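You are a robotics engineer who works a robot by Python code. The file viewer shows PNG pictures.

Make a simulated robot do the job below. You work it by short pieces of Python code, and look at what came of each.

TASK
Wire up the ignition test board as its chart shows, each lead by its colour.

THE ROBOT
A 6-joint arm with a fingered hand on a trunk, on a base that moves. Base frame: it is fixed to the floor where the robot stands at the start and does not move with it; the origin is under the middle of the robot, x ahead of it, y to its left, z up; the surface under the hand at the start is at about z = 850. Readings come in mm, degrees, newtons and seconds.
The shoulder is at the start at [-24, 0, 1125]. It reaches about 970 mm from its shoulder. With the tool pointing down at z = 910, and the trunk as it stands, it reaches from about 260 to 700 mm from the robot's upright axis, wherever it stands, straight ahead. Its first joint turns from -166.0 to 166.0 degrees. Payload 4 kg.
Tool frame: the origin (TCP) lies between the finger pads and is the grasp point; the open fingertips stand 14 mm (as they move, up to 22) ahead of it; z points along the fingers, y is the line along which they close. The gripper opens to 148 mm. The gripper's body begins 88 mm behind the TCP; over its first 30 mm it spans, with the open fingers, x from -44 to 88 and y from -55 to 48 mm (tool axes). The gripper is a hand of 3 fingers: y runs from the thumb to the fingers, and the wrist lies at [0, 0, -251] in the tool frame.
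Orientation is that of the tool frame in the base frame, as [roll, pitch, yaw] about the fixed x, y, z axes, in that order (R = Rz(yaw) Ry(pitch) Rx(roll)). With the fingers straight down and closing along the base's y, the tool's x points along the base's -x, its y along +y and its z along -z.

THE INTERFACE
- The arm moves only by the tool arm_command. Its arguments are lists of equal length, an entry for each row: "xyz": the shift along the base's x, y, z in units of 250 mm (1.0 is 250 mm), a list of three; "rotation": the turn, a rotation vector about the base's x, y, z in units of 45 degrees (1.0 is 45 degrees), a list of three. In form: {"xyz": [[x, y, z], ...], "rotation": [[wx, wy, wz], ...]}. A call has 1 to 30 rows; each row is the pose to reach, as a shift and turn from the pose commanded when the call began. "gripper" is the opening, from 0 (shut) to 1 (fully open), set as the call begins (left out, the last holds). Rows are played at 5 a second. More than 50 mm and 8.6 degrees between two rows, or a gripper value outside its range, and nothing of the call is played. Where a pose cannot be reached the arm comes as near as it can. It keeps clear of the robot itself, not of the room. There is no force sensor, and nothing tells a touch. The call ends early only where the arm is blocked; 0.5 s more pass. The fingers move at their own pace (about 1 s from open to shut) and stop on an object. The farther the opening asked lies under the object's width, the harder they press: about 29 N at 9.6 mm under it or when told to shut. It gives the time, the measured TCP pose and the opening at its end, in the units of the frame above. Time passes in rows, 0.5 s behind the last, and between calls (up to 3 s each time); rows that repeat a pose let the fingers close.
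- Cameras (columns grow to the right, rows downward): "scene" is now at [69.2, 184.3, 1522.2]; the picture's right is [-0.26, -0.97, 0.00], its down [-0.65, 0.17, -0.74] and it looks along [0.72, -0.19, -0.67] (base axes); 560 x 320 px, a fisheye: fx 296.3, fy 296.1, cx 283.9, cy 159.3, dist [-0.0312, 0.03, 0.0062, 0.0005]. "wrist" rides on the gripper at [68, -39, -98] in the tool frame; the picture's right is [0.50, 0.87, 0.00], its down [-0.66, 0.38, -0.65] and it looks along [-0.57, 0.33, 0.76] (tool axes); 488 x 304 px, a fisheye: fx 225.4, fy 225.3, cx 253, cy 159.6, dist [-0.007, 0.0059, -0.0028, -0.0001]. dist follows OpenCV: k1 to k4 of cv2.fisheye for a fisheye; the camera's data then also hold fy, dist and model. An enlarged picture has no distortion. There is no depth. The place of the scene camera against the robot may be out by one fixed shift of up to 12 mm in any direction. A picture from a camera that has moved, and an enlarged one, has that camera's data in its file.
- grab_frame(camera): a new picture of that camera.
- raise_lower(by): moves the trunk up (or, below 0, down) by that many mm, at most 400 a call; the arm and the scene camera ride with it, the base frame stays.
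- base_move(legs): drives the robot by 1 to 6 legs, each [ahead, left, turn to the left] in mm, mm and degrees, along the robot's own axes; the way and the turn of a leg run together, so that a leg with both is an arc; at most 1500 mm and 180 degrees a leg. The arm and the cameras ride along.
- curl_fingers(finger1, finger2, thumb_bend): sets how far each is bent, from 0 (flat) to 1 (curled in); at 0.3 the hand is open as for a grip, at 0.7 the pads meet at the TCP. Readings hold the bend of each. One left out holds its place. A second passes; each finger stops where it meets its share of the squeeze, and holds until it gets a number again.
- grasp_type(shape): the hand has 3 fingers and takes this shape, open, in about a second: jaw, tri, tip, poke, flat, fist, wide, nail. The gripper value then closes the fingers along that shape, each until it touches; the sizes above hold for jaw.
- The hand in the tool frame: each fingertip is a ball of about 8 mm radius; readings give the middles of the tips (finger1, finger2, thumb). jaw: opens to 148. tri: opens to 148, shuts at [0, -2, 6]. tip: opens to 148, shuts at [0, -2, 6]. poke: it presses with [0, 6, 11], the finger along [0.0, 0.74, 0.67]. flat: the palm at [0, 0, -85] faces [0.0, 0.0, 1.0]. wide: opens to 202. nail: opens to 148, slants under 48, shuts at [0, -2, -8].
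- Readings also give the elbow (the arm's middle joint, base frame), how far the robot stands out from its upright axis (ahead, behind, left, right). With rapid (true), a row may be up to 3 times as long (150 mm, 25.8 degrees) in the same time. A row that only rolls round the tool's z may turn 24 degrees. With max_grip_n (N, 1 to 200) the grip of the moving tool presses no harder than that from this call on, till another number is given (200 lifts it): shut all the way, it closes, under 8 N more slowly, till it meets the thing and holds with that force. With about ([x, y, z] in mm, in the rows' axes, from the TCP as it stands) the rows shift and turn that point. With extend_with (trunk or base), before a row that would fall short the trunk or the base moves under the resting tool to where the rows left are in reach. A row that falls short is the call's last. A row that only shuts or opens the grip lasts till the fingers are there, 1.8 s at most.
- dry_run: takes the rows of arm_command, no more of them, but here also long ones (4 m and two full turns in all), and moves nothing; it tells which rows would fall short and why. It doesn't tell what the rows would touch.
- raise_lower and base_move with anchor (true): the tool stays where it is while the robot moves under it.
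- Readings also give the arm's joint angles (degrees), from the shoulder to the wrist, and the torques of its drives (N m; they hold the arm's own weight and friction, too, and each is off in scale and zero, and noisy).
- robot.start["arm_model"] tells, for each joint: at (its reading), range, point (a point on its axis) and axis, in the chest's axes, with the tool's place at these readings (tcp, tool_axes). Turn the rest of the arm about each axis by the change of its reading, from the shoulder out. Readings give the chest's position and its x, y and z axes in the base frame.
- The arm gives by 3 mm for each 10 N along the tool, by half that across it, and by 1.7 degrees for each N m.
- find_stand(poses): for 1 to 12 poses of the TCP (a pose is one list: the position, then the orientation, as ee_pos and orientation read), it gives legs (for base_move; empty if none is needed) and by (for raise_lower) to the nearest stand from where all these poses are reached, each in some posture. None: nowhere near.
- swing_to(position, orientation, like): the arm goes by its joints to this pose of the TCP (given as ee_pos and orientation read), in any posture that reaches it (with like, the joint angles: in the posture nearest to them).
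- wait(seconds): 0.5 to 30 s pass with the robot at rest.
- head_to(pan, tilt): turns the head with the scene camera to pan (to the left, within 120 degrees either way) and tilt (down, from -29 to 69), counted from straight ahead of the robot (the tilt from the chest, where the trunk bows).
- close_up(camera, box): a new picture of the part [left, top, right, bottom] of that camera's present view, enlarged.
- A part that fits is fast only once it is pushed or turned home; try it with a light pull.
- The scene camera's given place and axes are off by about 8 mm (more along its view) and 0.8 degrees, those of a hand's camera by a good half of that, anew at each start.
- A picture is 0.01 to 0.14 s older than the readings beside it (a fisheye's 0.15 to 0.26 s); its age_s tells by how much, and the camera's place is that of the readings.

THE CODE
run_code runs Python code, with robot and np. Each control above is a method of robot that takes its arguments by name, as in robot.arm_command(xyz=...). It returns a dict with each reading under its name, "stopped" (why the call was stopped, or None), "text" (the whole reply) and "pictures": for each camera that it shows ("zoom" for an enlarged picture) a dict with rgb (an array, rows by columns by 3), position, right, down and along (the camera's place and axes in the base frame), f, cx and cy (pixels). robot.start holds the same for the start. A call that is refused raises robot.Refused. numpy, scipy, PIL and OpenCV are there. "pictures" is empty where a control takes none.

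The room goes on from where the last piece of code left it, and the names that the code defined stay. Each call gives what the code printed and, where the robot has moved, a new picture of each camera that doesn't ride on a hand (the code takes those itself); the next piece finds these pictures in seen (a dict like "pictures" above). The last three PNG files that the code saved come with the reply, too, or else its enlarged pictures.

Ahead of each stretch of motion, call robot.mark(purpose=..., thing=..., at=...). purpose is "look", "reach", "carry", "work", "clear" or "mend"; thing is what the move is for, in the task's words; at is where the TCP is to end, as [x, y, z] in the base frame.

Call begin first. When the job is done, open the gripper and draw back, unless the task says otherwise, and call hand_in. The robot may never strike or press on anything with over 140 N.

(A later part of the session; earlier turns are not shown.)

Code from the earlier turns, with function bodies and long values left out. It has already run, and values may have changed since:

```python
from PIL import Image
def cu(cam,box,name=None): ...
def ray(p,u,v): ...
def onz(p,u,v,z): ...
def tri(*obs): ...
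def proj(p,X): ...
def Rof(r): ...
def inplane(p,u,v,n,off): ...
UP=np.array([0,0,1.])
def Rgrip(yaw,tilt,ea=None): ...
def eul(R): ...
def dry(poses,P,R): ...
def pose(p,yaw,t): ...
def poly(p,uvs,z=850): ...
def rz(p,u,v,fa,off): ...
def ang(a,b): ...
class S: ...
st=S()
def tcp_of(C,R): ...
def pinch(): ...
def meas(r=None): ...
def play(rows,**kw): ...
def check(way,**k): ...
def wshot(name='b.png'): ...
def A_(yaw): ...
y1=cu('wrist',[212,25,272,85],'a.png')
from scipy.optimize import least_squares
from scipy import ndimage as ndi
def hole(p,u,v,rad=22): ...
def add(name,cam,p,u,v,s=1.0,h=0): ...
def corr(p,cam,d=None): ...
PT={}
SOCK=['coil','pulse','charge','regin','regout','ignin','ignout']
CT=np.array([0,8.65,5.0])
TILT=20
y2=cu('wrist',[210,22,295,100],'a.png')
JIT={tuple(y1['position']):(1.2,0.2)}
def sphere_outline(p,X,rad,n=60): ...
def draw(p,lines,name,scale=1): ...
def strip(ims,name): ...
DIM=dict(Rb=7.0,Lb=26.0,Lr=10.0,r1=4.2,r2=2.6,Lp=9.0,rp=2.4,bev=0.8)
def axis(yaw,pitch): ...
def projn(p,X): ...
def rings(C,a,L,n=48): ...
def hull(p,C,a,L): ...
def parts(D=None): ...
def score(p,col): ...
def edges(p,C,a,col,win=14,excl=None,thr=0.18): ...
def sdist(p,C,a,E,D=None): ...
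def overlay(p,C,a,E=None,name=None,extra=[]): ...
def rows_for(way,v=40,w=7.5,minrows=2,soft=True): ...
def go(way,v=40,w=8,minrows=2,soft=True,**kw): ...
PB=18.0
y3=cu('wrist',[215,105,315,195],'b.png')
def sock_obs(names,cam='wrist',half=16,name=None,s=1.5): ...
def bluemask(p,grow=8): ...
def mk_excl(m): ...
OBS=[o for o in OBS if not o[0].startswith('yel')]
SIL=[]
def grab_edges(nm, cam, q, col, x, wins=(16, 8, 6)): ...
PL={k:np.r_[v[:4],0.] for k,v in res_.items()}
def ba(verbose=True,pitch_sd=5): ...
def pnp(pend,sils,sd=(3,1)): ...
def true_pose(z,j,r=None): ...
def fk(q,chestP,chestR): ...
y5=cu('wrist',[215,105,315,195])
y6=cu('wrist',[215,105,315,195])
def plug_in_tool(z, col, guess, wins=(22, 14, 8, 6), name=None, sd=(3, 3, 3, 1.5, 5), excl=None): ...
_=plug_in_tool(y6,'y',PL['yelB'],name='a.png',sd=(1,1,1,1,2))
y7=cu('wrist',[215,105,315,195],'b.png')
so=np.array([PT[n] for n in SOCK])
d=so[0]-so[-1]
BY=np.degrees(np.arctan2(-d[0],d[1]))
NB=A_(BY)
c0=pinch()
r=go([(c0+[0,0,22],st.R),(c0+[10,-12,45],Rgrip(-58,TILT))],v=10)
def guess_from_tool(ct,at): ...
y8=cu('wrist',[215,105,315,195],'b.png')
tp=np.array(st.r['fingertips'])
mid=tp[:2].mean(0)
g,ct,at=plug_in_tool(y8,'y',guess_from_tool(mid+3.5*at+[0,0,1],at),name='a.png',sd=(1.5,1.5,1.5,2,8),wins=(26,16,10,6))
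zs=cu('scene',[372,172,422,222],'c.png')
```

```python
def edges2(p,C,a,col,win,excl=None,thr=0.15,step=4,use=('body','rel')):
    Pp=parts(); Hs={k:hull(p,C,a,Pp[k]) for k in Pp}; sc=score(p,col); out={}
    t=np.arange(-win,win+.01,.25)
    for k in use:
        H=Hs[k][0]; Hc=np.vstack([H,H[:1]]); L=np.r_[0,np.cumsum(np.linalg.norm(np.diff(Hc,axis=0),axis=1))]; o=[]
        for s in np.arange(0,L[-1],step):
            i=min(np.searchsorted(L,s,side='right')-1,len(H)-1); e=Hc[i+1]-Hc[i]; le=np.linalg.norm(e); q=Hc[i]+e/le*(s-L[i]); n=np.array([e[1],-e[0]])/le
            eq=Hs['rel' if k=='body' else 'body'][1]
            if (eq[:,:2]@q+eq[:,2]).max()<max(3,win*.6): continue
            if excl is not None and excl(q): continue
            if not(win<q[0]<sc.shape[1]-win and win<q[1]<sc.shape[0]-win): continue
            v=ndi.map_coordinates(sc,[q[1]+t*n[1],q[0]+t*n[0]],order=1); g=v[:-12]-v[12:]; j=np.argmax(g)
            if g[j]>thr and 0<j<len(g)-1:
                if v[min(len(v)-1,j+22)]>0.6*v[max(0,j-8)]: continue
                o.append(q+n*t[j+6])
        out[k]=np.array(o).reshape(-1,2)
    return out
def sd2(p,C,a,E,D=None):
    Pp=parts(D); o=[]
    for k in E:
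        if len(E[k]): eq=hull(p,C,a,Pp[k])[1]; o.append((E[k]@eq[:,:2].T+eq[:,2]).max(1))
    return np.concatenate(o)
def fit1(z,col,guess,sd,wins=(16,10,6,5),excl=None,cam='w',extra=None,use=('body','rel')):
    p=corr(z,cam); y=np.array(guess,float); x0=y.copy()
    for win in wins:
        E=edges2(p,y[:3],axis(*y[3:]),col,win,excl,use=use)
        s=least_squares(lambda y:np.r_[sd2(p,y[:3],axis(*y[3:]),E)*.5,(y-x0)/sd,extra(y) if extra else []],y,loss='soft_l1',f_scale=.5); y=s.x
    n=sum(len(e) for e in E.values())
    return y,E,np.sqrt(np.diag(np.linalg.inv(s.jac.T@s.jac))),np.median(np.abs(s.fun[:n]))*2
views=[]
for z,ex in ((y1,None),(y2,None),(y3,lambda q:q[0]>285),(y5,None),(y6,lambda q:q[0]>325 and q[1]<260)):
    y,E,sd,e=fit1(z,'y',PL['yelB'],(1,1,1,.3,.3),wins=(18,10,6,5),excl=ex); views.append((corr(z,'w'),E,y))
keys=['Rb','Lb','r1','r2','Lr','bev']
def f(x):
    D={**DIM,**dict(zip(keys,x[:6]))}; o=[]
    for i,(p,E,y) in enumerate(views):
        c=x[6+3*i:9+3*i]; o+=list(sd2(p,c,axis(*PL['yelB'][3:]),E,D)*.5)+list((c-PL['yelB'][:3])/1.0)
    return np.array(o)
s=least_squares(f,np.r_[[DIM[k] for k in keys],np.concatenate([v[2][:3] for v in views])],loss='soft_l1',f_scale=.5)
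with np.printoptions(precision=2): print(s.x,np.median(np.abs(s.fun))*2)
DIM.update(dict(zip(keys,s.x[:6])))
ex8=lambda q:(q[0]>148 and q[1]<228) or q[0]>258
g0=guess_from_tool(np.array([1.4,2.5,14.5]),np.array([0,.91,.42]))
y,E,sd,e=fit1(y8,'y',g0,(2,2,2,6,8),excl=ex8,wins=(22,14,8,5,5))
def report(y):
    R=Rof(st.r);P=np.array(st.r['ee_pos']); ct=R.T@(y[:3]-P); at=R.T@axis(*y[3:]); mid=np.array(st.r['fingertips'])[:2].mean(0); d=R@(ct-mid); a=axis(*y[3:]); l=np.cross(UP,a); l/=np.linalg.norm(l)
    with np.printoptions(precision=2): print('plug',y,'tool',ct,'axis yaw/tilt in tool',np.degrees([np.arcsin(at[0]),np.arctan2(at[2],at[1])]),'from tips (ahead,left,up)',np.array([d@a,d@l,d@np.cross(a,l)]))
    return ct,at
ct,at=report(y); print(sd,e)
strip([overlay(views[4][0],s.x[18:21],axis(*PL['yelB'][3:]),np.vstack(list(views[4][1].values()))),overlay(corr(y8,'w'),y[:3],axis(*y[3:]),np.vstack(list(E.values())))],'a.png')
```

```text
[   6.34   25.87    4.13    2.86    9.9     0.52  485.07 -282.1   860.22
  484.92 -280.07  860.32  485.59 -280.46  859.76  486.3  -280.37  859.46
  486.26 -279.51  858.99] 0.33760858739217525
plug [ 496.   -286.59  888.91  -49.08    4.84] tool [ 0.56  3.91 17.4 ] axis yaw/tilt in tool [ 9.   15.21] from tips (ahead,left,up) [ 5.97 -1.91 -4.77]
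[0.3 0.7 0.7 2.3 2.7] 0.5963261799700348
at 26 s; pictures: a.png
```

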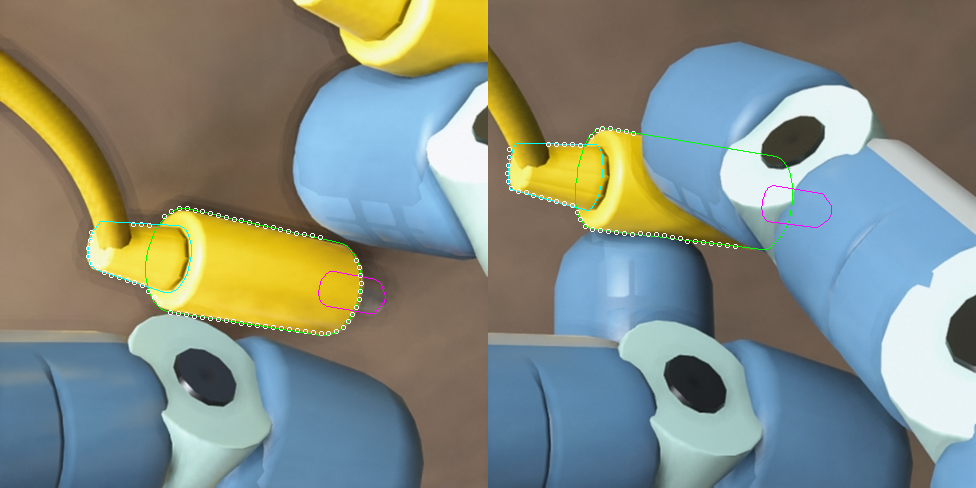

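```python
zs=cu('scene',[385,185,410,210]); print(zs['f'])
p=corr(zs,'s'); Rm=Rof(st.r);Pm=np.array(st.r['ee_pos'])
im1=overlay(p,y[:3],axis(*y[3:]),extra=[(sphere_outline(p,Pm+Rm@np.array(t),8),'red') for t in st.r['fingertips'][:2]])
strip([Image.fromarray(zs['rgb']),im1],'a.png')
y8b=cu('wrist',[212,122,272,167],'b.png')
```

```text
2089.0
at 26 s; pictures: a.png, b.png
```

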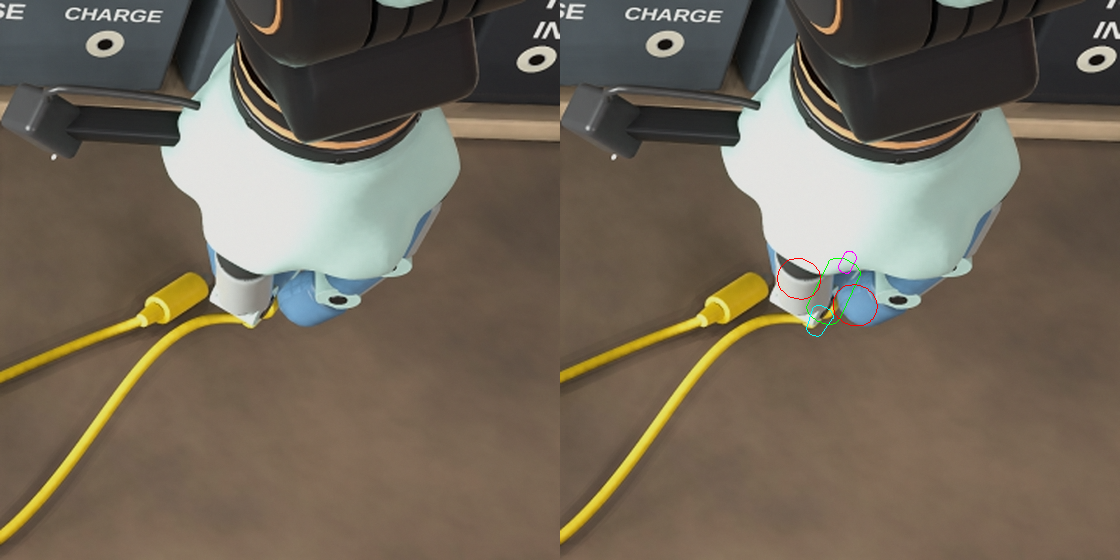

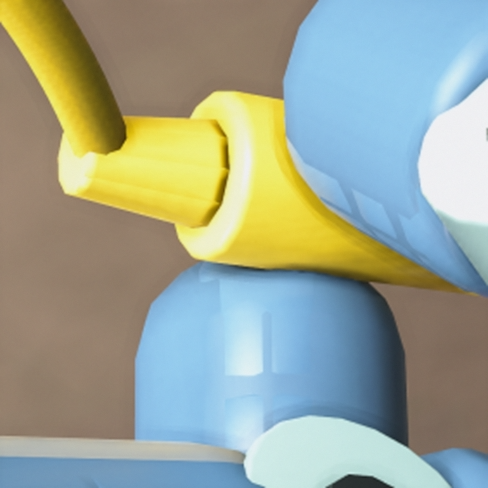

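```python
def R_for(at,yaw=None,pitch=0):
    # tool orientation that lays the plug's axis (tool frame) on the given heading, tool x kept level
    a=axis(BY if yaw is None else yaw,pitch); l=np.cross(UP,a); l/=np.linalg.norm(l)
    lt=np.array([1.,0,0]); lt=lt-at*(at@lt); lt/=np.linalg.norm(lt)
    return np.c_[a,l,np.cross(a,l)]@np.c_[at,lt,np.cross(at,lt)].T
def at_of(yaw,tilt):
    y,t=np.radians([yaw,tilt]); return np.array([np.sin(y),np.cos(y)*np.cos(t),np.cos(y)*np.sin(t)])
def pin_way(tip,R,pin_t): return (np.array(tip)+R@(CT-pin_t),R)
at=at_of(2,22); pin_t=np.array([1,5,13.5])+22*at
Rt=R_for(at); print(eul(Rt),eul(Rgrip(BY,22)))
way=[pin_way(PT['regin']-25*NB,Rt,pin_t)]; check(way)
r=go(way,v=25,w=7,max_grip_n=14)
print(r['joint torques'])
w=wshot('a.png')
y9=cu('wrist',[215,105,315,195],'b.png')
```

```text
[158.    0.   70.7] [158.   -0.   72.7]
every row is in reach
t 27.9 rows 9 pinch cmd [ 570.6 -340.9  905.5] meas-cmd [ 1.1 -0.3  0.6] rot err [ 0.2 -0.2 -0. ] tips [[7.7, -5.5, 10.3], [-5.2, -4.2, 10.0], [-0.1, 22.2, -26.5]] [0.69, 0.7, 0.93]
[1.94, -22.59, 0.02, -6.74, 0.05, -0.36, 0.07]
at 28 s; pictures: scene, a.png, b.png
```

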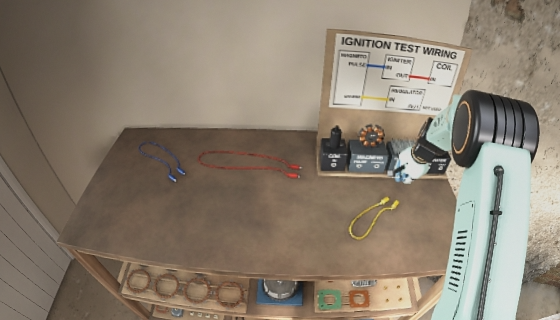

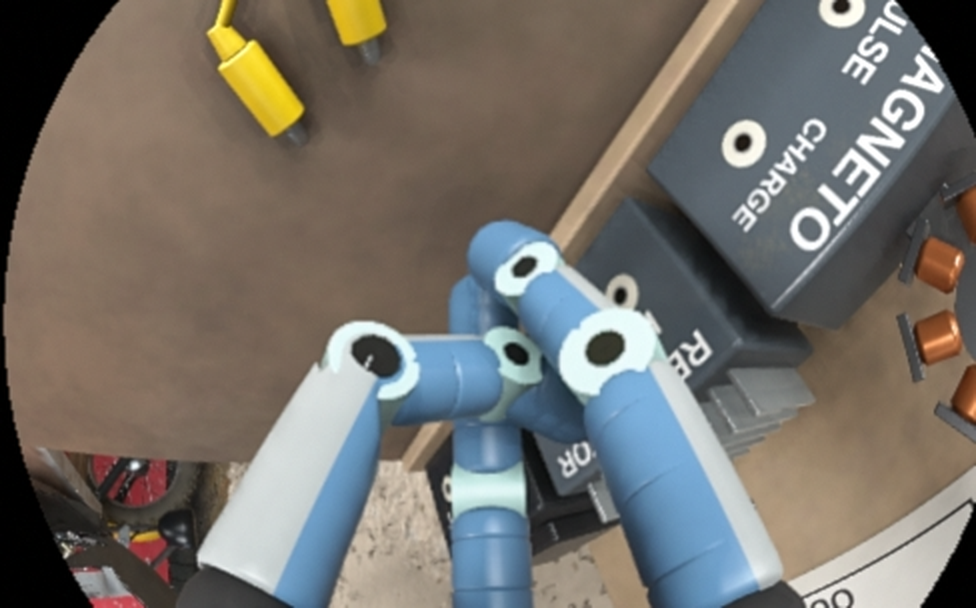

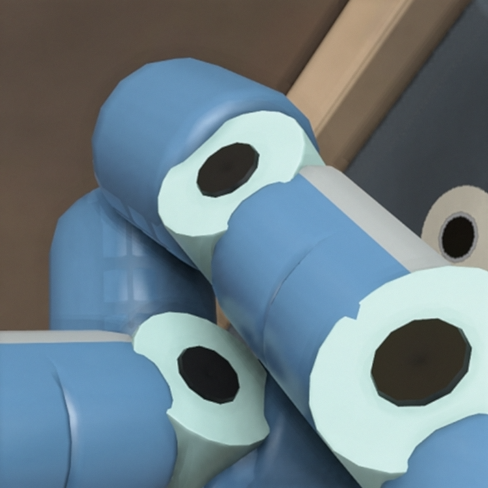

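```python
PEND=[]
sock_obs(['pulse','charge','regin'],name='a.png')
zb1=cu('wrist',[95,0,205,85]); zb2=cu('scene',[368,185,412,225])
strip([Image.fromarray(zb1['rgb']),Image.fromarray(zb2['rgb'])],'b.png')
```

```text
hole moved 245 203 266.20838953167504 177.60027415331854
pulse [245.1 202.6] [266.2 177.6]
hole moved 230 259 247.22517547959131 238.699795368337
charge [229.8 259.4] [247.2 238.7]
hole moved 248 251 259.88570406344974 238.16082574203756
regin [247.5 251.2] [259.9 238.2]
at 28 s; pictures: a.png, b.png
```

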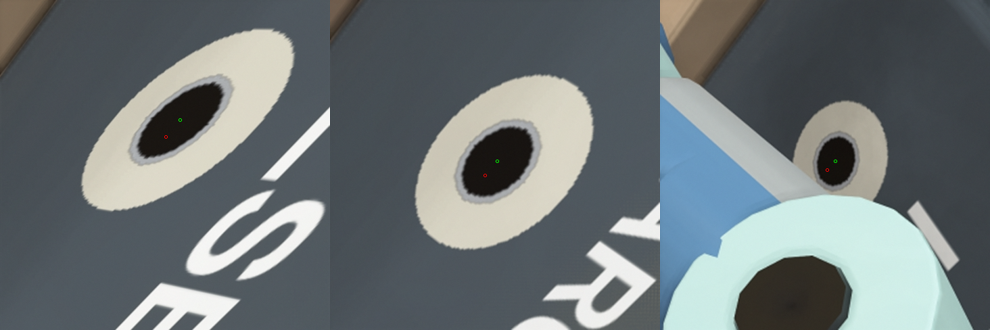

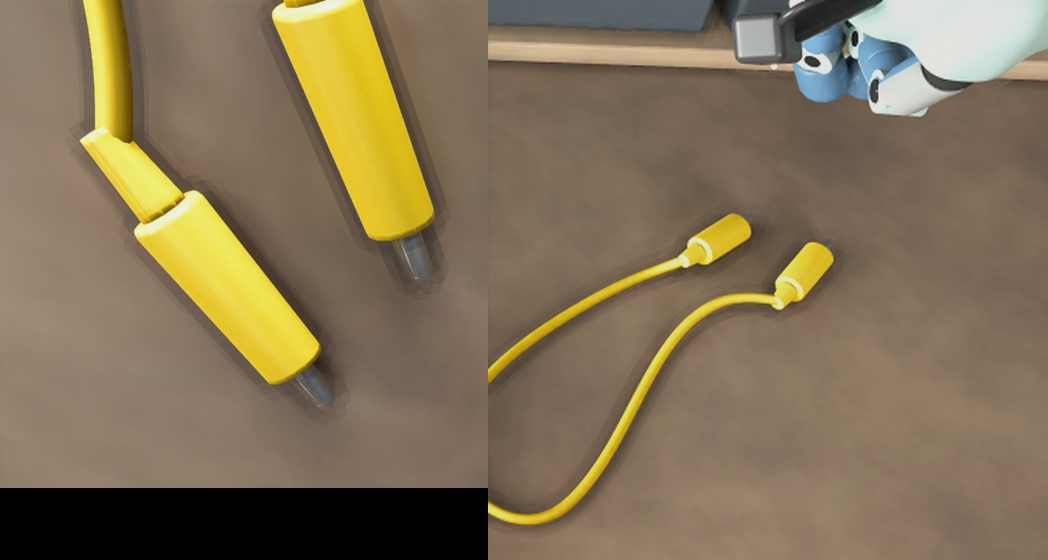

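```python
OBS+=PEND; PEND=[]
for z,ex in ((y5,None),(y6,lambda q:q[0]>325 and q[1]<260)):
    yy,E,sd,e=fit1(z,'y',PL['yelB'],(1,1,1,.3,.3),wins=(18,10,6,5),excl=ex); E=E['body'][::2]; SIL.append(('yelB','w',z,E,np.sqrt(12/len(E))))
ZP=860.3
def two_pt(z,cam,tail,front):
    p=corr(z,cam); a=onz(p,*tail,ZP); b=onz(p,*front,ZP); d=(b-a)/np.linalg.norm(b-a)
    return np.r_[b-13*d,np.degrees(np.arctan2(d[1],d[0])),0]
gB=two_pt(zb1,'w',(95,135),(295,365)); gA=two_pt(zb2,'s',(685-488,261),(742-488,225)); print(gB,two_pt(zb2,'s',(779-488,302),(820-488,254)),gA)
PL['yelB2']=gB; PL['yelA2']=gA; ims=[]
for nm,cam,z,wins in (('yelB2','w',zb1,(22,12,6,5)),('yelB2','s',zb2,(12,8,5)),('yelA2','w',zb1,(40,22,12,6)),('yelA2','s',zb2,(12,8,5))):
    yy,E,sd,e=fit1(z,'y',PL[nm],(3,3,1,4,3),wins=wins,cam=cam); E=E['body'][::2]; SIL.append((nm,cam,z,E,np.sqrt(12/len(E))))
    ims.append(overlay(corr(z,cam),yy[:3],axis(*yy[3:]),E).resize((440,440)))
strip(ims,'a.png')
class JD(dict):
    def get(self,k,d=None): return dict.get(self,k,(.5,.12) if k[2]<1500 else (.2,.03))
JIT=JD(JIT)
ba()
```

```text
[ 499.3 -291.   860.3  -57.7    0. ] [ 498.  -291.5  860.3  -58.9    0. ] [ 522.4 -267.1  860.3  -70.8    0. ]
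w [ 2.81  0.95 -0.3   0.32 -0.76 -0.13] [0.74 1.87 1.71 0.11 0.2  0.19]
s [  3.97   0.17 -14.84   0.33   0.11  -0.52] [2.76 3.72 2.04 0.22 0.19 0.2 ] dims [ 6.35 25.68]
blueA_tail [825.29 354.13 861.42] [3.42 1.56 2.58]
blueA_tip [791.11 326.72 861.47] [3.16 1.44 2.58]
blueB_tail [800.45 385.67 861.43] [3.46 1.52 2.58]
blueB_tip [766.6  358.03 861.47] [3.22 1.42 2.58]
charge [ 636.91 -285.27  896.99] [0.79 0.81 2.54]
coil [ 679.07 -147.7   896.99] [0.81 0.96 2.55]
ignin [ 581.05 -467.03  896.99] [1.43 1.06 2.55]
ignout [ 565.77 -516.59  896.99] [1.63 1.23 2.55]
pulse [ 654.42 -227.88  897.  ] [0.71 0.88 2.55]
redA_tail [745.73 -17.27 861.45] [1.62 1.25 2.58]
redA_tip [728.29 -57.81 861.48] [1.44 1.2  2.58]
redB_tail [708.76  -1.02 861.44] [1.57 1.12 2.58]
redB_tip [691.16 -41.13 861.49] [1.38 1.07 2.58]
regin [ 616.05 -353.13  896.99] [0.99 0.84 2.54]
regout [ 601.43 -400.96  896.98] [1.16 0.89 2.55]
yelA [ 522.72 -265.61  861.78  -68.72   -5.99]
yelA2 [ 522.34 -265.49  861.99  -68.97   -2.56]
yelB [ 485.72 -279.99  860.73  -67.62    0.09]
yelB2 [ 499.13 -291.24  861.34  -58.41    1.5 ]
rms 0.34449369829230403 []
sil [0.37 0.47 0.73 0.64 0.66 0.54 0.6  0.91 0.71 0.74 0.8  0.78 0.27 0.95
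 0.44 0.7 ]
s [  69.2  184.3 1522.2] [-0.01  0.03 -0.02 -0.01 -0.    0.  ]
s [  69.2  184.4 1522.2] [ 0.01 -0.03  0.01  0.01  0.   -0.01]
w [ 348.3   31.  1443.5] [-0.03 -0.13 -0.14  0.11 -0.01 -0.03]
w [ 383.1 -258.7 1097.5] [ 1.29  0.81  0.54 -0.06  0.04 -0.03]
w [ 513.3 -170.7 1031. ] [ 0.33 -0.57 -0.24  0.12  0.03  0.03]
w [ 515.7 -248.5  984. ] [-0.16  0.08  0.33 -0.06 -0.06  0.07]
w [ 516.4 -176.9  954.7] [-0.12 -0.4   0.07  0.01 -0.01 -0.06]
w [ 517.7 -177.2  941.3] [-0.32  0.23 -0.16 -0.03 -0.04  0.  ]
w [ 518.4 -174.6  939.3] [ 0.17  0.72  0.04 -0.09  0.02  0.01]
at 28 s; pictures: a.png
```

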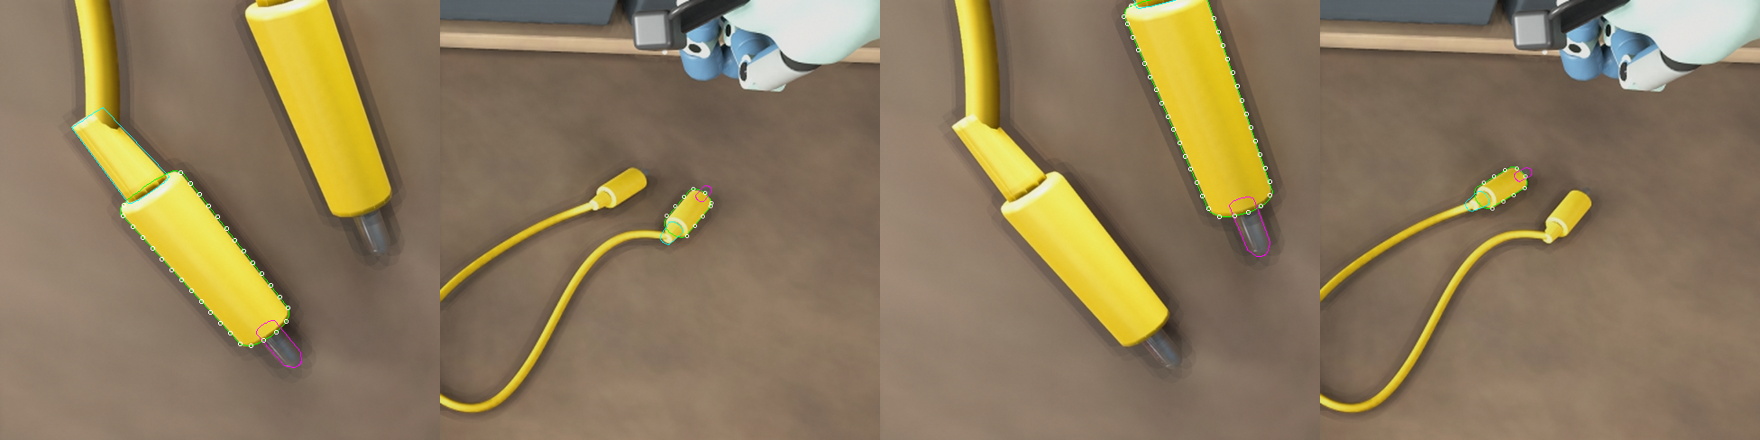

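```python
DIM.update(Rb=6.35,Lb=25.9); ZP=861.2
x=PL['yelB2']; yaw=x[3]; a=axis(yaw,0); lf=np.cross(UP,a); G=x[:3]-(PB-13)*a-1.2*lf
robot.mark(purpose='mend',thing='dropped yellow lead plug',at=list(map(float,G)))
r=robot.curl_fingers(finger1=0.625,finger2=0.625); st.r=r; print(r['fingertips'],r['bend'])
Rg=Rgrip(yaw,TILT)
r=go([((G[0]+8,G[1]-5,896),Rgrip(yaw+5,TILT)),((G[0],G[1],873),Rg)],v=25,max_grip_n=6)
ya=cu('wrist',[215,105,315,195])
exb=lambda z:mk_excl(bluemask(z,6))
y,E,sd,e=fit1(ya,'y',x,(2,2,.5,.7,.7),excl=exb(ya),wins=(20,10,6,5)); ct,at=report(y)
overlay(corr(ya,'w'),y[:3],axis(*y[3:]),np.vstack(list(E.values())),name='a.png'); w=wshot('b.png')
```

```text
[[15.5, 9.7, 11.1], [-14.7, 8.0, 11.4], [0.2, 21.1, -26.5]] [0.63, 0.63, 0.91]
t 31.5 rows 9 pinch cmd [ 495.5 -287.6  873. ] meas-cmd [ 1.7 -1.2  0.2] rot err [-0.2 -0.1  0.2] tips [[24.7, 15.8, 9.0], [-26.2, 15.2, 10.2], [0.2, 21.5, -21.5]] [0.57, 0.57, 0.91]
plug [ 497.64 -291.45  859.79  -58.13    0.77] tool [-1.03  6.39 18.45] axis yaw/tilt in tool [ 0.07 19.43] from tips (ahead,left,up) [ -5.65  -0.27 -11.37]
at 32 s; pictures: scene, a.png, b.png
```

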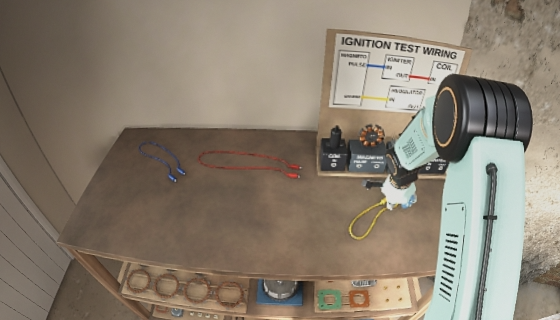

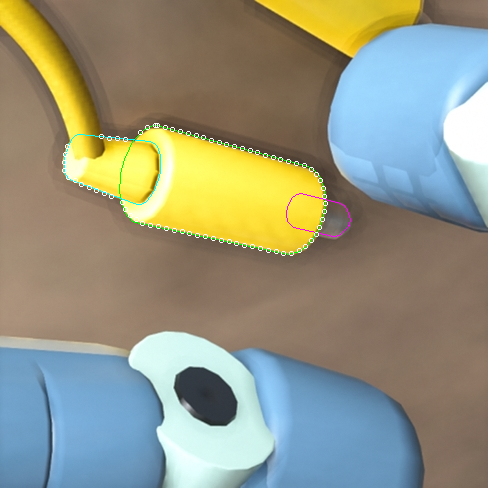

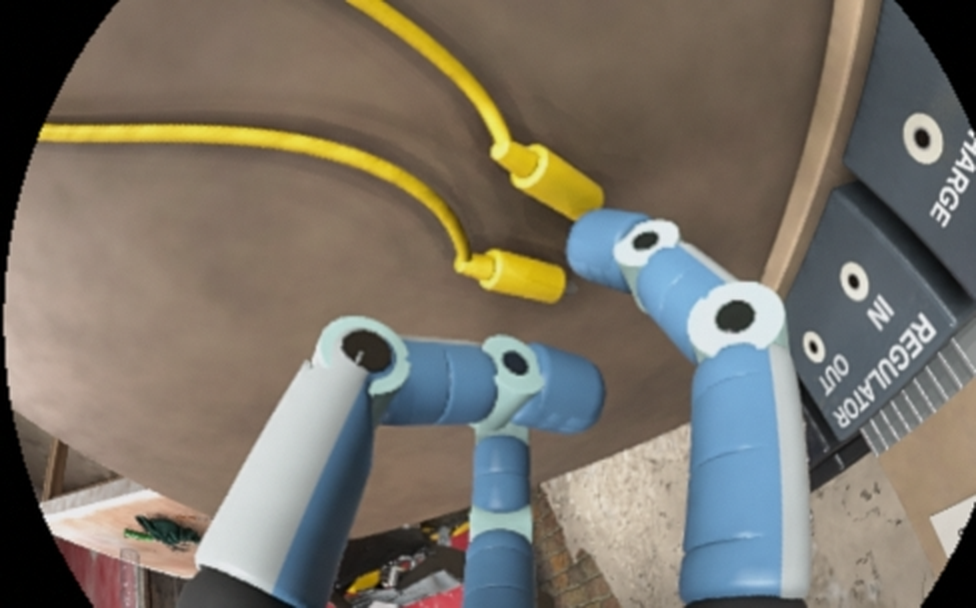

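```python
r=robot.curl_fingers(finger1=0.625,finger2=0.625); st.r=r; print(r['time'],r['fingertips'],r['bend'],r['joint torques'])
ya=cu('wrist',[215,105,315,195])
y,E,sd,e=fit1(ya,'y',y,(2,2,.5,.7,.7),excl=exb(ya),wins=(20,10,6,5)); ct,at=report(y)
overlay(corr(ya,'w'),y[:3],axis(*y[3:]),np.vstack(list(E.values())),name='a.png'); w=wshot('b.png')
```

```text
32.9 [[24.0, 14.2, 8.6], [-19.6, 10.7, 4.9], [0.2, 21.5, -21.5]] [0.59, 0.62, 0.91] [1.42, -20.06, -0.19, -5.04, 0.01, -0.21, -0.07]
plug [ 497.6  -291.63  859.6   -58.03    0.75] tool [-1.16  6.55 18.4 ] axis yaw/tilt in tool [ 0.17 19.45] from tips (ahead,left,up) [ -1.7   -3.36 -12.95]
at 33 s; pictures: scene, a.png, b.png
```

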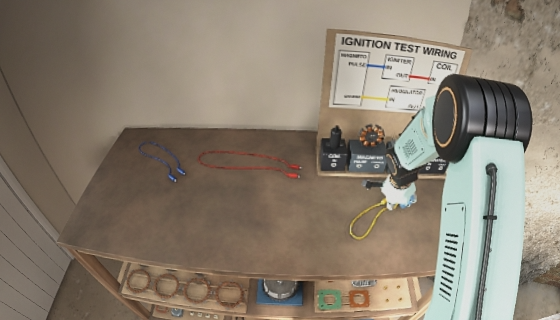

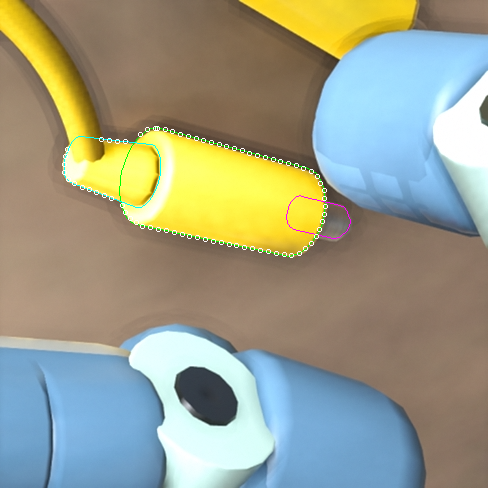

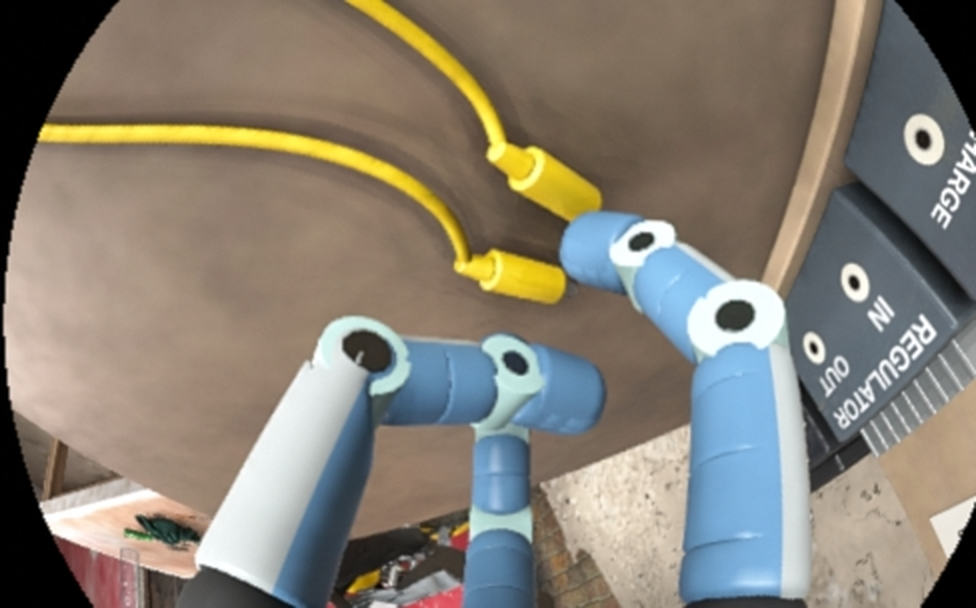

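```python
yaw=y[3]; a=axis(yaw,0); lf=np.cross(UP,a)
r=go([(pinch()-2.4*lf+3*UP,st.R)],v=4,soft=False)
r=robot.curl_fingers(finger1=0.635,finger2=0.635); st.r=r; print(r['time'],r['fingertips'],r['bend'],r['joint torques'])
ya=cu('wrist',[215,105,315,195])
y,E,sd,e=fit1(ya,'y',y,(2,2,.5,.7,.7),excl=exb(ya),wins=(20,10,6,5)); ct,at=report(y)
overlay(corr(ya,'w'),y[:3],axis(*y[3:]),np.vstack(list(E.values())),name='a.png'); w=wshot('b.png')
```

```text
t 33.8 rows 2 pinch cmd [ 493.5 -288.9  876. ] meas-cmd [ 1.1 -0.5 -0.6] rot err [-0.2 -0.1  0.2] tips [[24.0, 14.2, 8.6], [-19.6, 10.7, 4.9], [0.2, 21.5, -21.5]] [0.59, 0.62, 0.92]
35.1 [[19.2, 9.9, 6.4], [-18.0, 9.8, 5.8], [0.5, 20.9, -20.6]] [0.63, 0.63, 0.92] [1.52, -19.91, -0.31, -5.81, -0.03, -0.16, -0.01]
plug [ 498.44 -292.14  859.6   -58.05    0.21] tool [ 1.73  7.27 21.32] axis yaw/tilt in tool [ 0.15 19.99] from tips (ahead,left,up) [  2.78   1.12 -15.19]
at 35 s; pictures: scene, a.png, b.png
```

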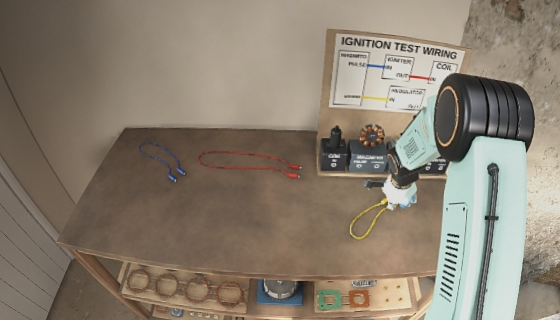

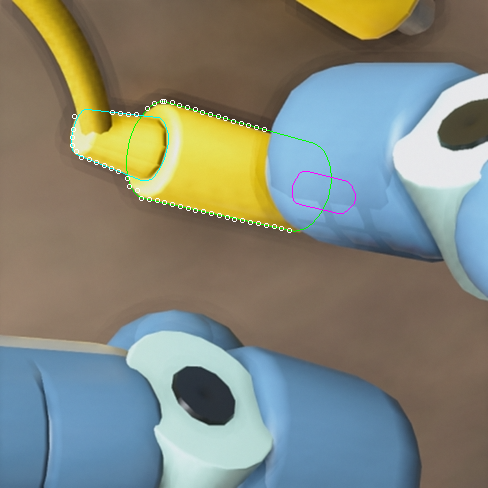

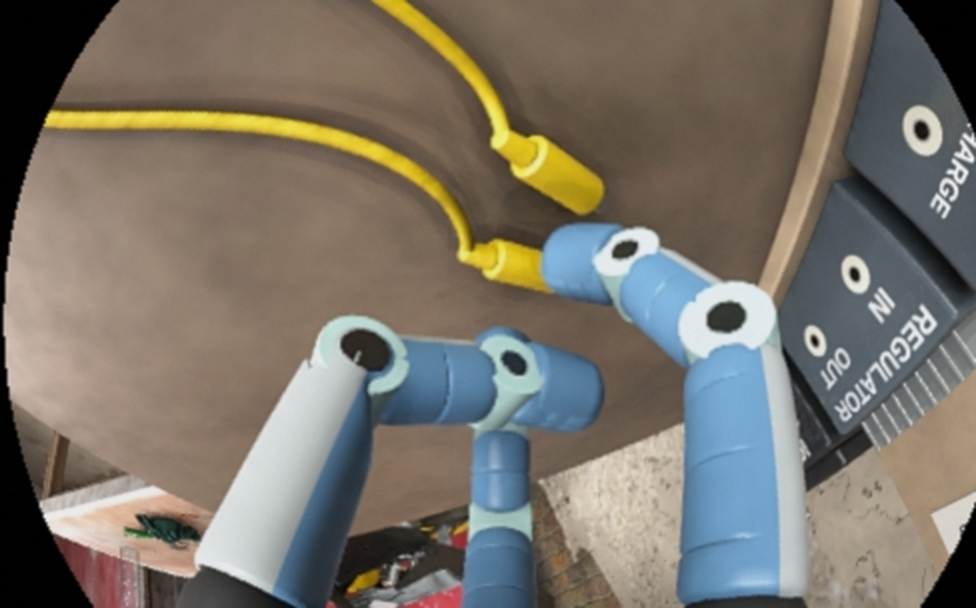

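```python
c=pinch(); r=go([((c[0],c[1],860.0),st.R)],v=6,soft=False)
print(r['joint torques'],meas()[0])
ya=cu('wrist',[215,105,315,195])
y,E,sd,e=fit1(ya,'y',y,(2,2,.5,.7,.7),excl=exb(ya),wins=(20,10,6,5)); ct,at=report(y)
im1=overlay(corr(ya,'w'),y[:3],axis(*y[3:]),np.vstack(list(E.values())))
r=robot.curl_fingers(finger1=0.69,finger2=0.69); st.r=r; print(r['time'],r['fingertips'],r['bend'],r['joint torques'],meas()[0])
yb=cu('wrist',[215,105,315,195])
y,E,sd,e=fit1(yb,'y',y,(2,2,.5,2,1),excl=exb(yb),wins=(20,10,6,5)); ct,at=report(y)
strip([im1,overlay(corr(yb,'w'),y[:3],axis(*y[3:]),np.vstack(list(E.values())))],'a.png')
```

```text
t 36.8 rows 6 pinch cmd [ 493.5 -288.9  860. ] meas-cmd [ 1.2 -1.1  1.1] rot err [-0.2 -0.   0.2] tips [[18.1, 10.8, 6.0], [-18.0, 9.8, 5.8], [0.3, 21.4, -22.3]] [0.63, 0.63, 0.91]
[1.18, -19.6, -0.32, -4.41, -0.05, -0.11, 0.02] [ 494.7 -290.   861.1]
plug [ 499.4  -291.68  859.95  -58.25    0.19] tool [ 3.11 11.96  7.43] axis yaw/tilt in tool [-0.05 20.01] from tips (ahead,left,up) [ 2.08  3.06 -0.87]
38.1 [[15.4, 9.7, 6.1], [-15.4, 10.4, 5.5], [0.3, 21.4, -22.3]] [0.64, 0.64, 0.91] [0.78, -19.15, -0.31, -4.71, 0.15, -0.17, 0.03] [ 494.5 -290.3  861.6]
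plug [ 499.3  -291.51  859.97  -58.49   -0.13] tool [ 3.45 11.46  7.76] axis yaw/tilt in tool [-0.29 20.33] from tips (ahead,left,up) [ 1.99  3.45 -1.35]
at 38 s; pictures: scene, a.png
```

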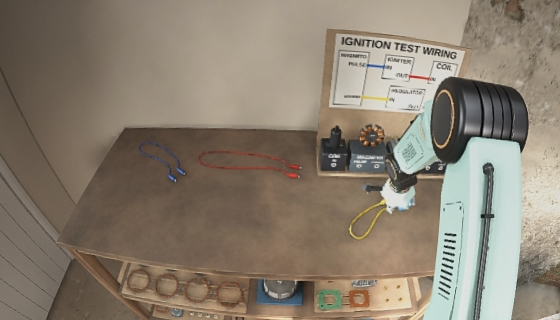

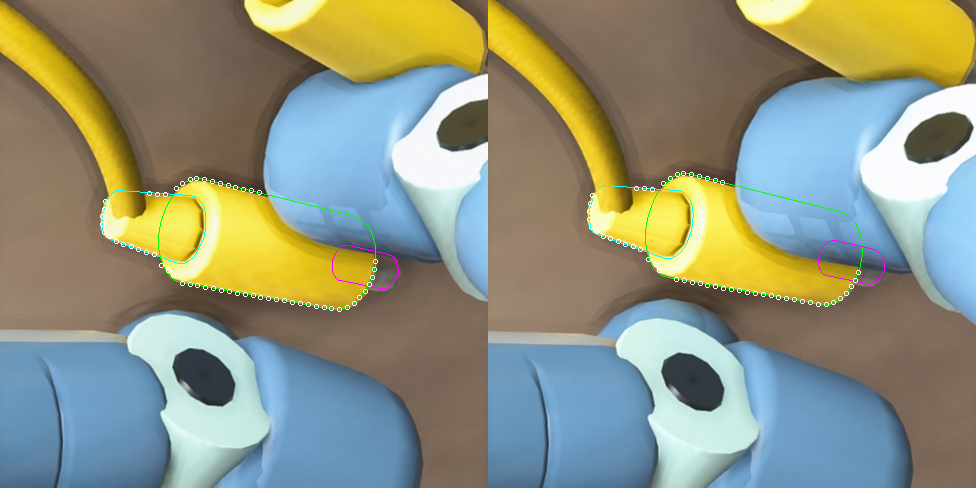

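```python
r=go([(pinch()+2.0*lf-1.0*a,st.R)],v=1,soft=False,minrows=4)
print(r['joint torques'],meas()[0])
yb=cu('wrist',[215,105,315,195])
y,E,sd,e=fit1(yb,'y',y,(2,2,.5,2,1),excl=exb(yb),wins=(20,10,6,5)); ct,at=report(y)
overlay(corr(yb,'w'),y[:3],axis(*y[3:]),np.vstack(list(E.values())),name='a.png')
```

```text
t 39.9 rows 6 pinch cmd [ 494.6 -287.   860. ] meas-cmd [-0.3 -0.2  1.9] rot err [-0.2 -0.1  0.2] tips [[15.4, 9.7, 6.1], [-16.6, 10.3, 7.3], [0.3, 21.4, -22.3]] [0.64, 0.63, 0.92]
[0.65, -19.18, 0.09, -4.02, 0.23, -0.35, -0.06] [ 494.3 -287.2  861.9]
plug [ 497.79 -291.37  861.12  -58.42   -0.01] tool [ 0.76 13.46  7.6 ] axis yaw/tilt in tool [-0.22 20.21] from tips (ahead,left,up) [3.56 1.38 0.35]
at 40 s; pictures: scene, a.png
```

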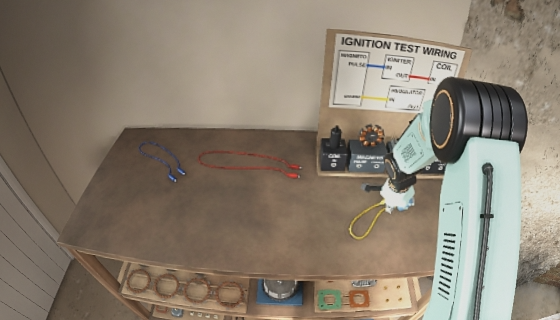

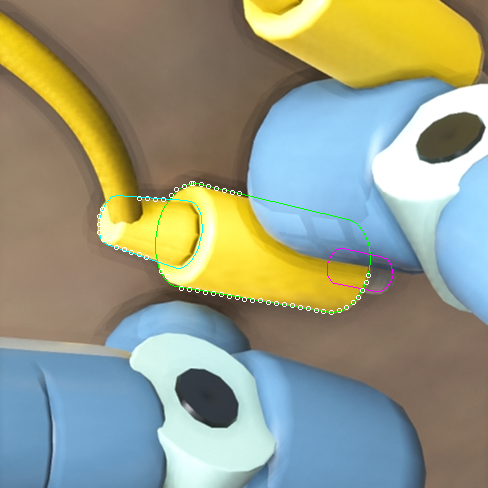

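```python
r=robot.curl_fingers(finger1=0.69,finger2=0.69); st.r=r; print(r['time'],r['fingertips'],r['bend'],r['joint torques'],meas()[0])
yb=cu('wrist',[215,105,315,195])
y,E,sd,e=fit1(yb,'y',y,(2,2,.5,2,1),excl=exb(yb),wins=(20,10,6,5)); ct,at=report(y)
strip([Image.fromarray(yb['rgb']),overlay(corr(yb,'w'),y[:3],axis(*y[3:]),np.vstack(list(E.values())))],'a.png')
```

```text
41.2 [[12.1, 7.3, 6.0], [-16.6, 10.3, 7.3], [0.3, 21.4, -22.3]] [0.67, 0.63, 0.91] [1.37, -18.29, -0.17, -3.47, 0.18, 0.01, -0.05] [ 494.9 -288.7  862.6]
plug [ 496.17 -290.62  860.78  -57.16   -0.57] tool [ 0.08 10.2   7.52] axis yaw/tilt in tool [ 1.14 20.87] from tips (ahead,left,up) [ 1.66  2.3  -0.31]
at 41 s; pictures: scene, a.png
```

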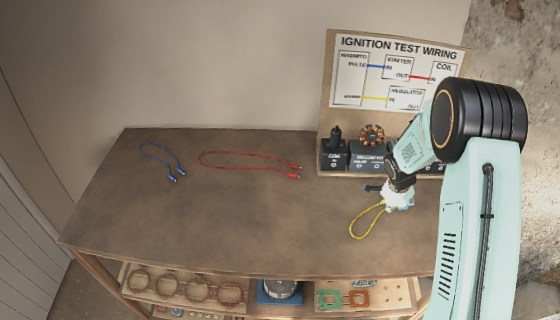

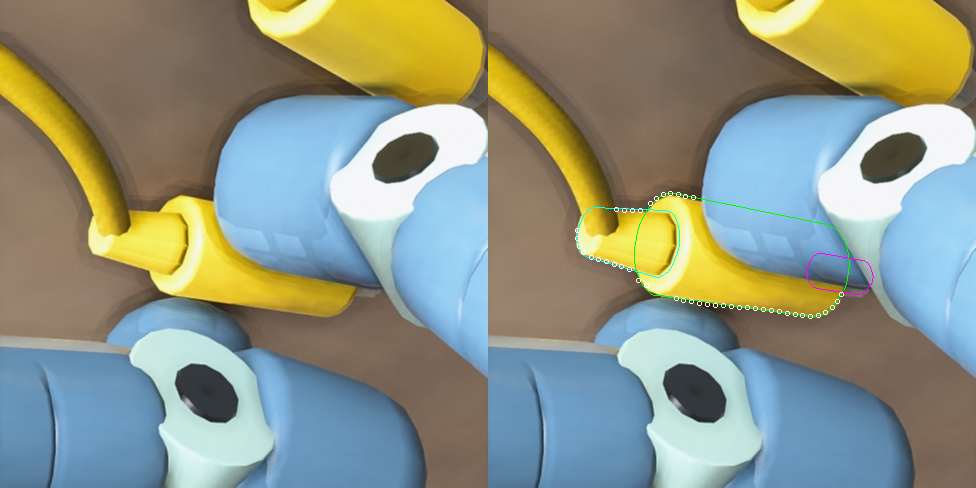

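```python
robot.mark(purpose='carry',thing='yellow lead plug to regulator IN',at=list(map(float,PT['regin']-25*NB)))
r=go([(pinch()+10*UP,st.R)],v=5,soft=False)
print(r['joint torques'],meas()[0])
yb=cu('wrist',[215,105,315,195])
g=guess_from_tool(ct,at)
y,E,sd,e=fit1(yb,'y',g,(2,2,3,3,4),excl=exb(yb),wins=(24,14,8,5,5)); ct,at=report(y); print(sd)
strip([Image.fromarray(yb['rgb']),overlay(corr(yb,'w'),y[:3],axis(*y[3:]),np.vstack(list(E.values())))],'a.png')
```

```text
t 42.3 rows 3 pinch cmd [ 494.6 -287.   870. ] meas-cmd [ 0.3 -0.6  0.1] rot err [-0.1 -0.3  0.2] tips [[11.6, 4.2, 6.5], [-16.2, 9.1, 7.0], [0.3, 21.4, -22.3]] [0.67, 0.64, 0.91]
[1.27, -20.02, 0.19, -5.64, -0.03, -0.15, -0.05] [ 494.9 -287.6  870.1]
plug [ 495.85 -290.35  861.76  -57.66    0.36] tool [-0.68  8.47 13.82] axis yaw/tilt in tool [ 0.54 19.84] from tips (ahead,left,up) [ 4.13  1.6  -6.02]
[0.7 1.6 2.1 2.4 3.2]
at 42 s; pictures: scene, a.png
```

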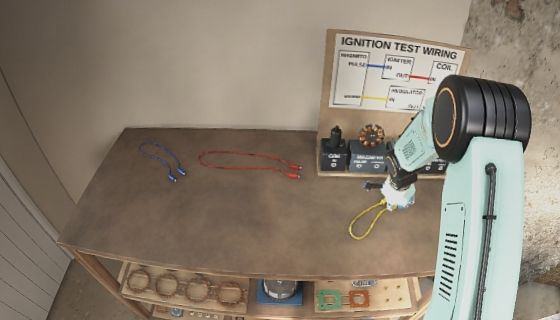

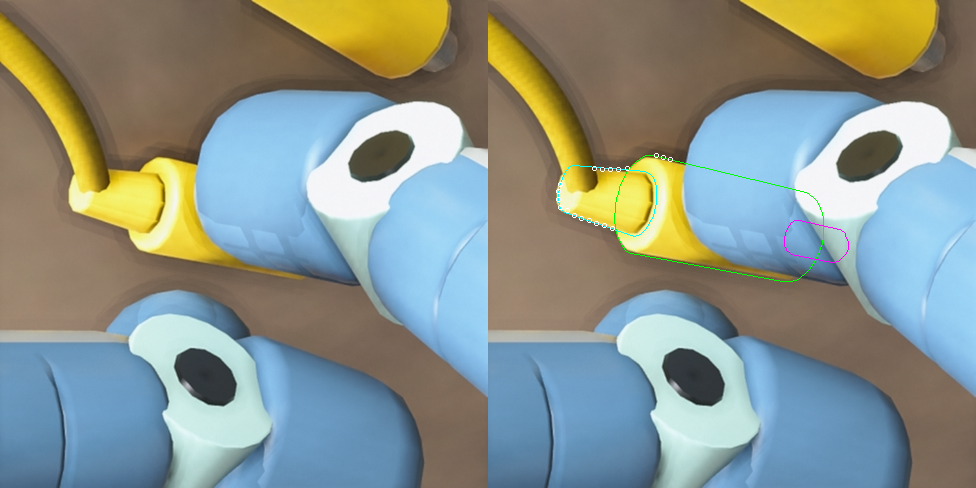

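```python
robot.mark(purpose='mend',thing='yellow lead plug',at=[493,-286,862])
r=robot.curl_fingers(finger1=0.63,finger2=0.63); st.r=r; print(r['time'],r['fingertips'],r['bend'],r['joint torques'],meas()[0])
yb=cu('wrist',[215,105,315,195])
y,E,sd,e=fit1(yb,'y',[495.8,-290.4,861,-57.6,0],(2,2,.7,2,.5),excl=exb(yb),wins=(20,10,6,5)); ct,at=report(y)
strip([Image.fromarray(yb['rgb']),overlay(corr(yb,'w'),y[:3],axis(*y[3:]),np.vstack(list(E.values())))],'a.png')
```

```text
43.6 [[17.6, 10.0, 6.5], [-18.5, 11.2, 6.3], [0.3, 21.4, -22.3]] [0.64, 0.63, 0.92] [1.44, -20.45, -0.43, -5.32, 0.01, -0.14, -0.03] [ 494.8 -287.6  870.1]
plug [ 495.48 -291.29  860.53  -57.29   -0.18] tool [-1.42  8.66 15.19] axis yaw/tilt in tool [ 0.91 20.38] from tips (ahead,left,up) [ 1.23 -0.95 -8.92]
at 44 s; pictures: scene, a.png
```

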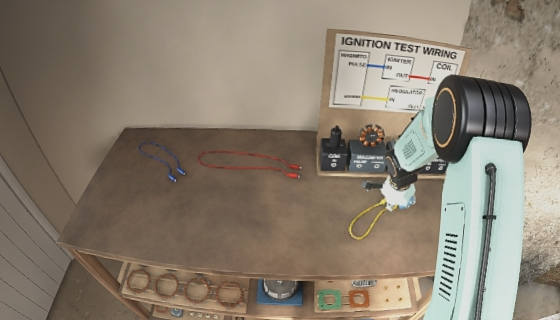

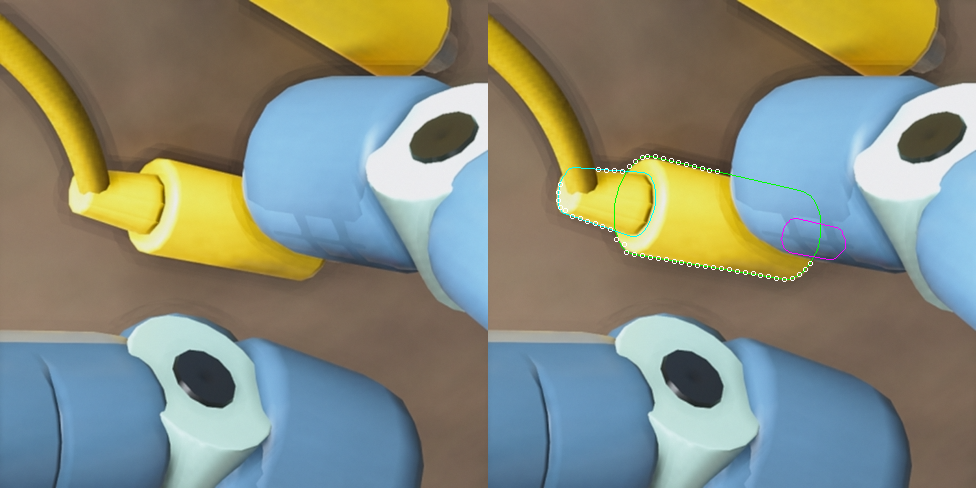

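```python
a=axis(y[3],0); lf=np.cross(UP,a)
c=pinch()-2.3*a-1.4*lf
r=go([((c[0],c[1],860.3),st.R)],v=5,soft=False,max_grip_n=12)
print(r['joint torques'],meas()[0])
yb=cu('wrist',[215,105,315,195])
y,E,sd,e=fit1(yb,'y',y,(2,2,.7,2,.5),excl=exb(yb),wins=(20,10,6,5)); ct,at=report(y)
strip([Image.fromarray(yb['rgb']),overlay(corr(yb,'w'),y[:3],axis(*y[3:]),np.vstack(list(E.values())))],'a.png')
```

```text
t 45.0 rows 6 pinch cmd [ 492.2 -285.8  860.3] meas-cmd [ 2.9  0.2 -0.4] rot err [-0.1 -0.3  0.2] tips [[18.4, 9.7, 6.7], [-18.5, 11.2, 6.3], [-0.3, 21.0, -21.0]] [0.63, 0.63, 0.92]
[1.35, -20.84, -0.1, -4.79, -0.12, -0.16, 0.04] [ 495.1 -285.6  859.9]
plug [ 496.04 -291.61  859.82  -57.36   -0.22] tool [-2.38 13.92  7.01] axis yaw/tilt in tool [ 0.84 20.42] from tips (ahead,left,up) [ 3.39 -2.38  0.72]
at 45 s; pictures: scene, a.png
```

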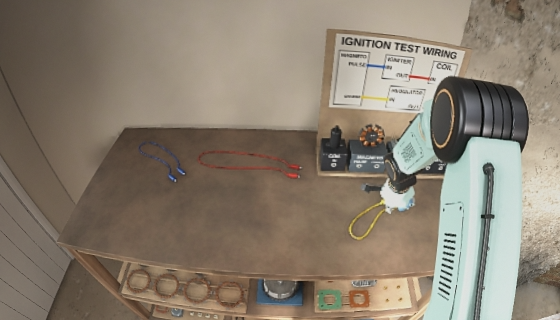

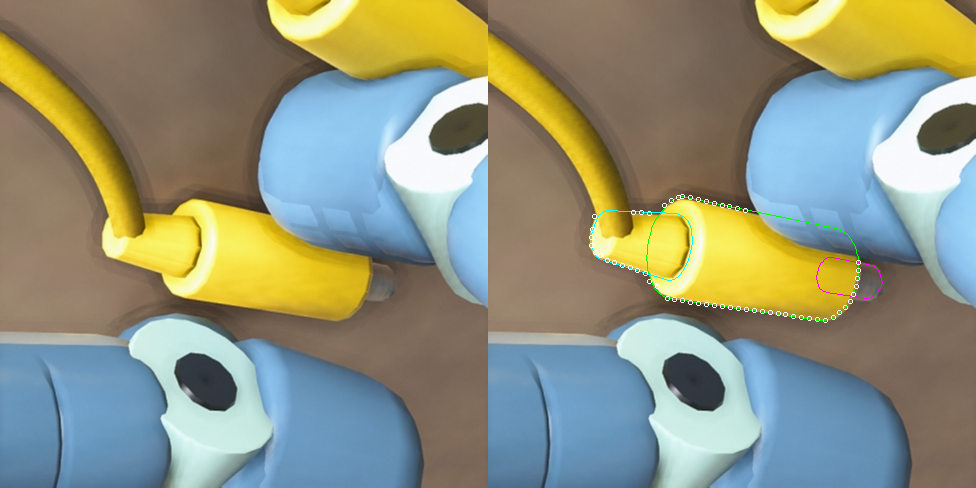

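```python
r=go([(pinch()-2.6*lf-0.5*UP,st.R)],v=3,soft=False)
print(r['joint torques'],meas()[0])
yb=cu('wrist',[215,105,315,195])
y,E,sd,e=fit1(yb,'y',y,(2,2,.7,2,.5),excl=exb(yb),wins=(20,10,6,5)); ct,at=report(y)
im1=overlay(corr(yb,'w'),y[:3],axis(*y[3:]),np.vstack(list(E.values())))
r=robot.curl_fingers(finger1=0.69,finger2=0.69); st.r=r; print(r['time'],r['fingertips'],r['bend'],r['joint torques'],meas()[0])
yb=cu('wrist',[215,105,315,195])
y,E,sd,e=fit1(yb,'y',y,(2,2,.5,2,1),excl=exb(yb),wins=(20,10,6,5)); ct,at=report(y)
strip([im1,overlay(corr(yb,'w'),y[:3],axis(*y[3:]),np.vstack(list(E.values())))],'a.png')
```

```text
t 45.9 rows 2 pinch cmd [ 490.  -287.2  859.8] meas-cmd [ 1.3 -0.5  0.2] rot err [-0.1 -0.3  0.3] tips [[19.4, 10.6, 6.2], [-18.4, 10.0, 6.4], [-0.6, 22.3, -22.9]] [0.62, 0.63, 0.91]
[1.77, -19.29, -0.24, -3.76, 0.07, 0.1, -0.09] [ 491.3 -287.7  860. ]
plug [ 495.15 -292.72  860.64  -57.54   -0.22] tool [ 0.59 14.82  6.58] axis yaw/tilt in tool [ 0.56 20.42] from tips (ahead,left,up) [4.34 0.04 1.31]
47.2 [[17.6, 9.4, 6.8], [-16.7, 7.5, 6.1], [0.1, 21.1, -22.0]] [0.63, 0.64, 0.91] [1.25, -17.35, -0.14, -3.86, 0.09, 0.02, 0.02] [ 491.7 -287.9  862.3]
plug [ 495.46 -292.37  859.91  -57.62   -0.46] tool [ 0.82 13.27  9.27] axis yaw/tilt in tool [ 0.58 20.76] from tips (ahead,left,up) [ 5.5   0.32 -0.93]
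at 47 s; pictures: scene, a.png
```

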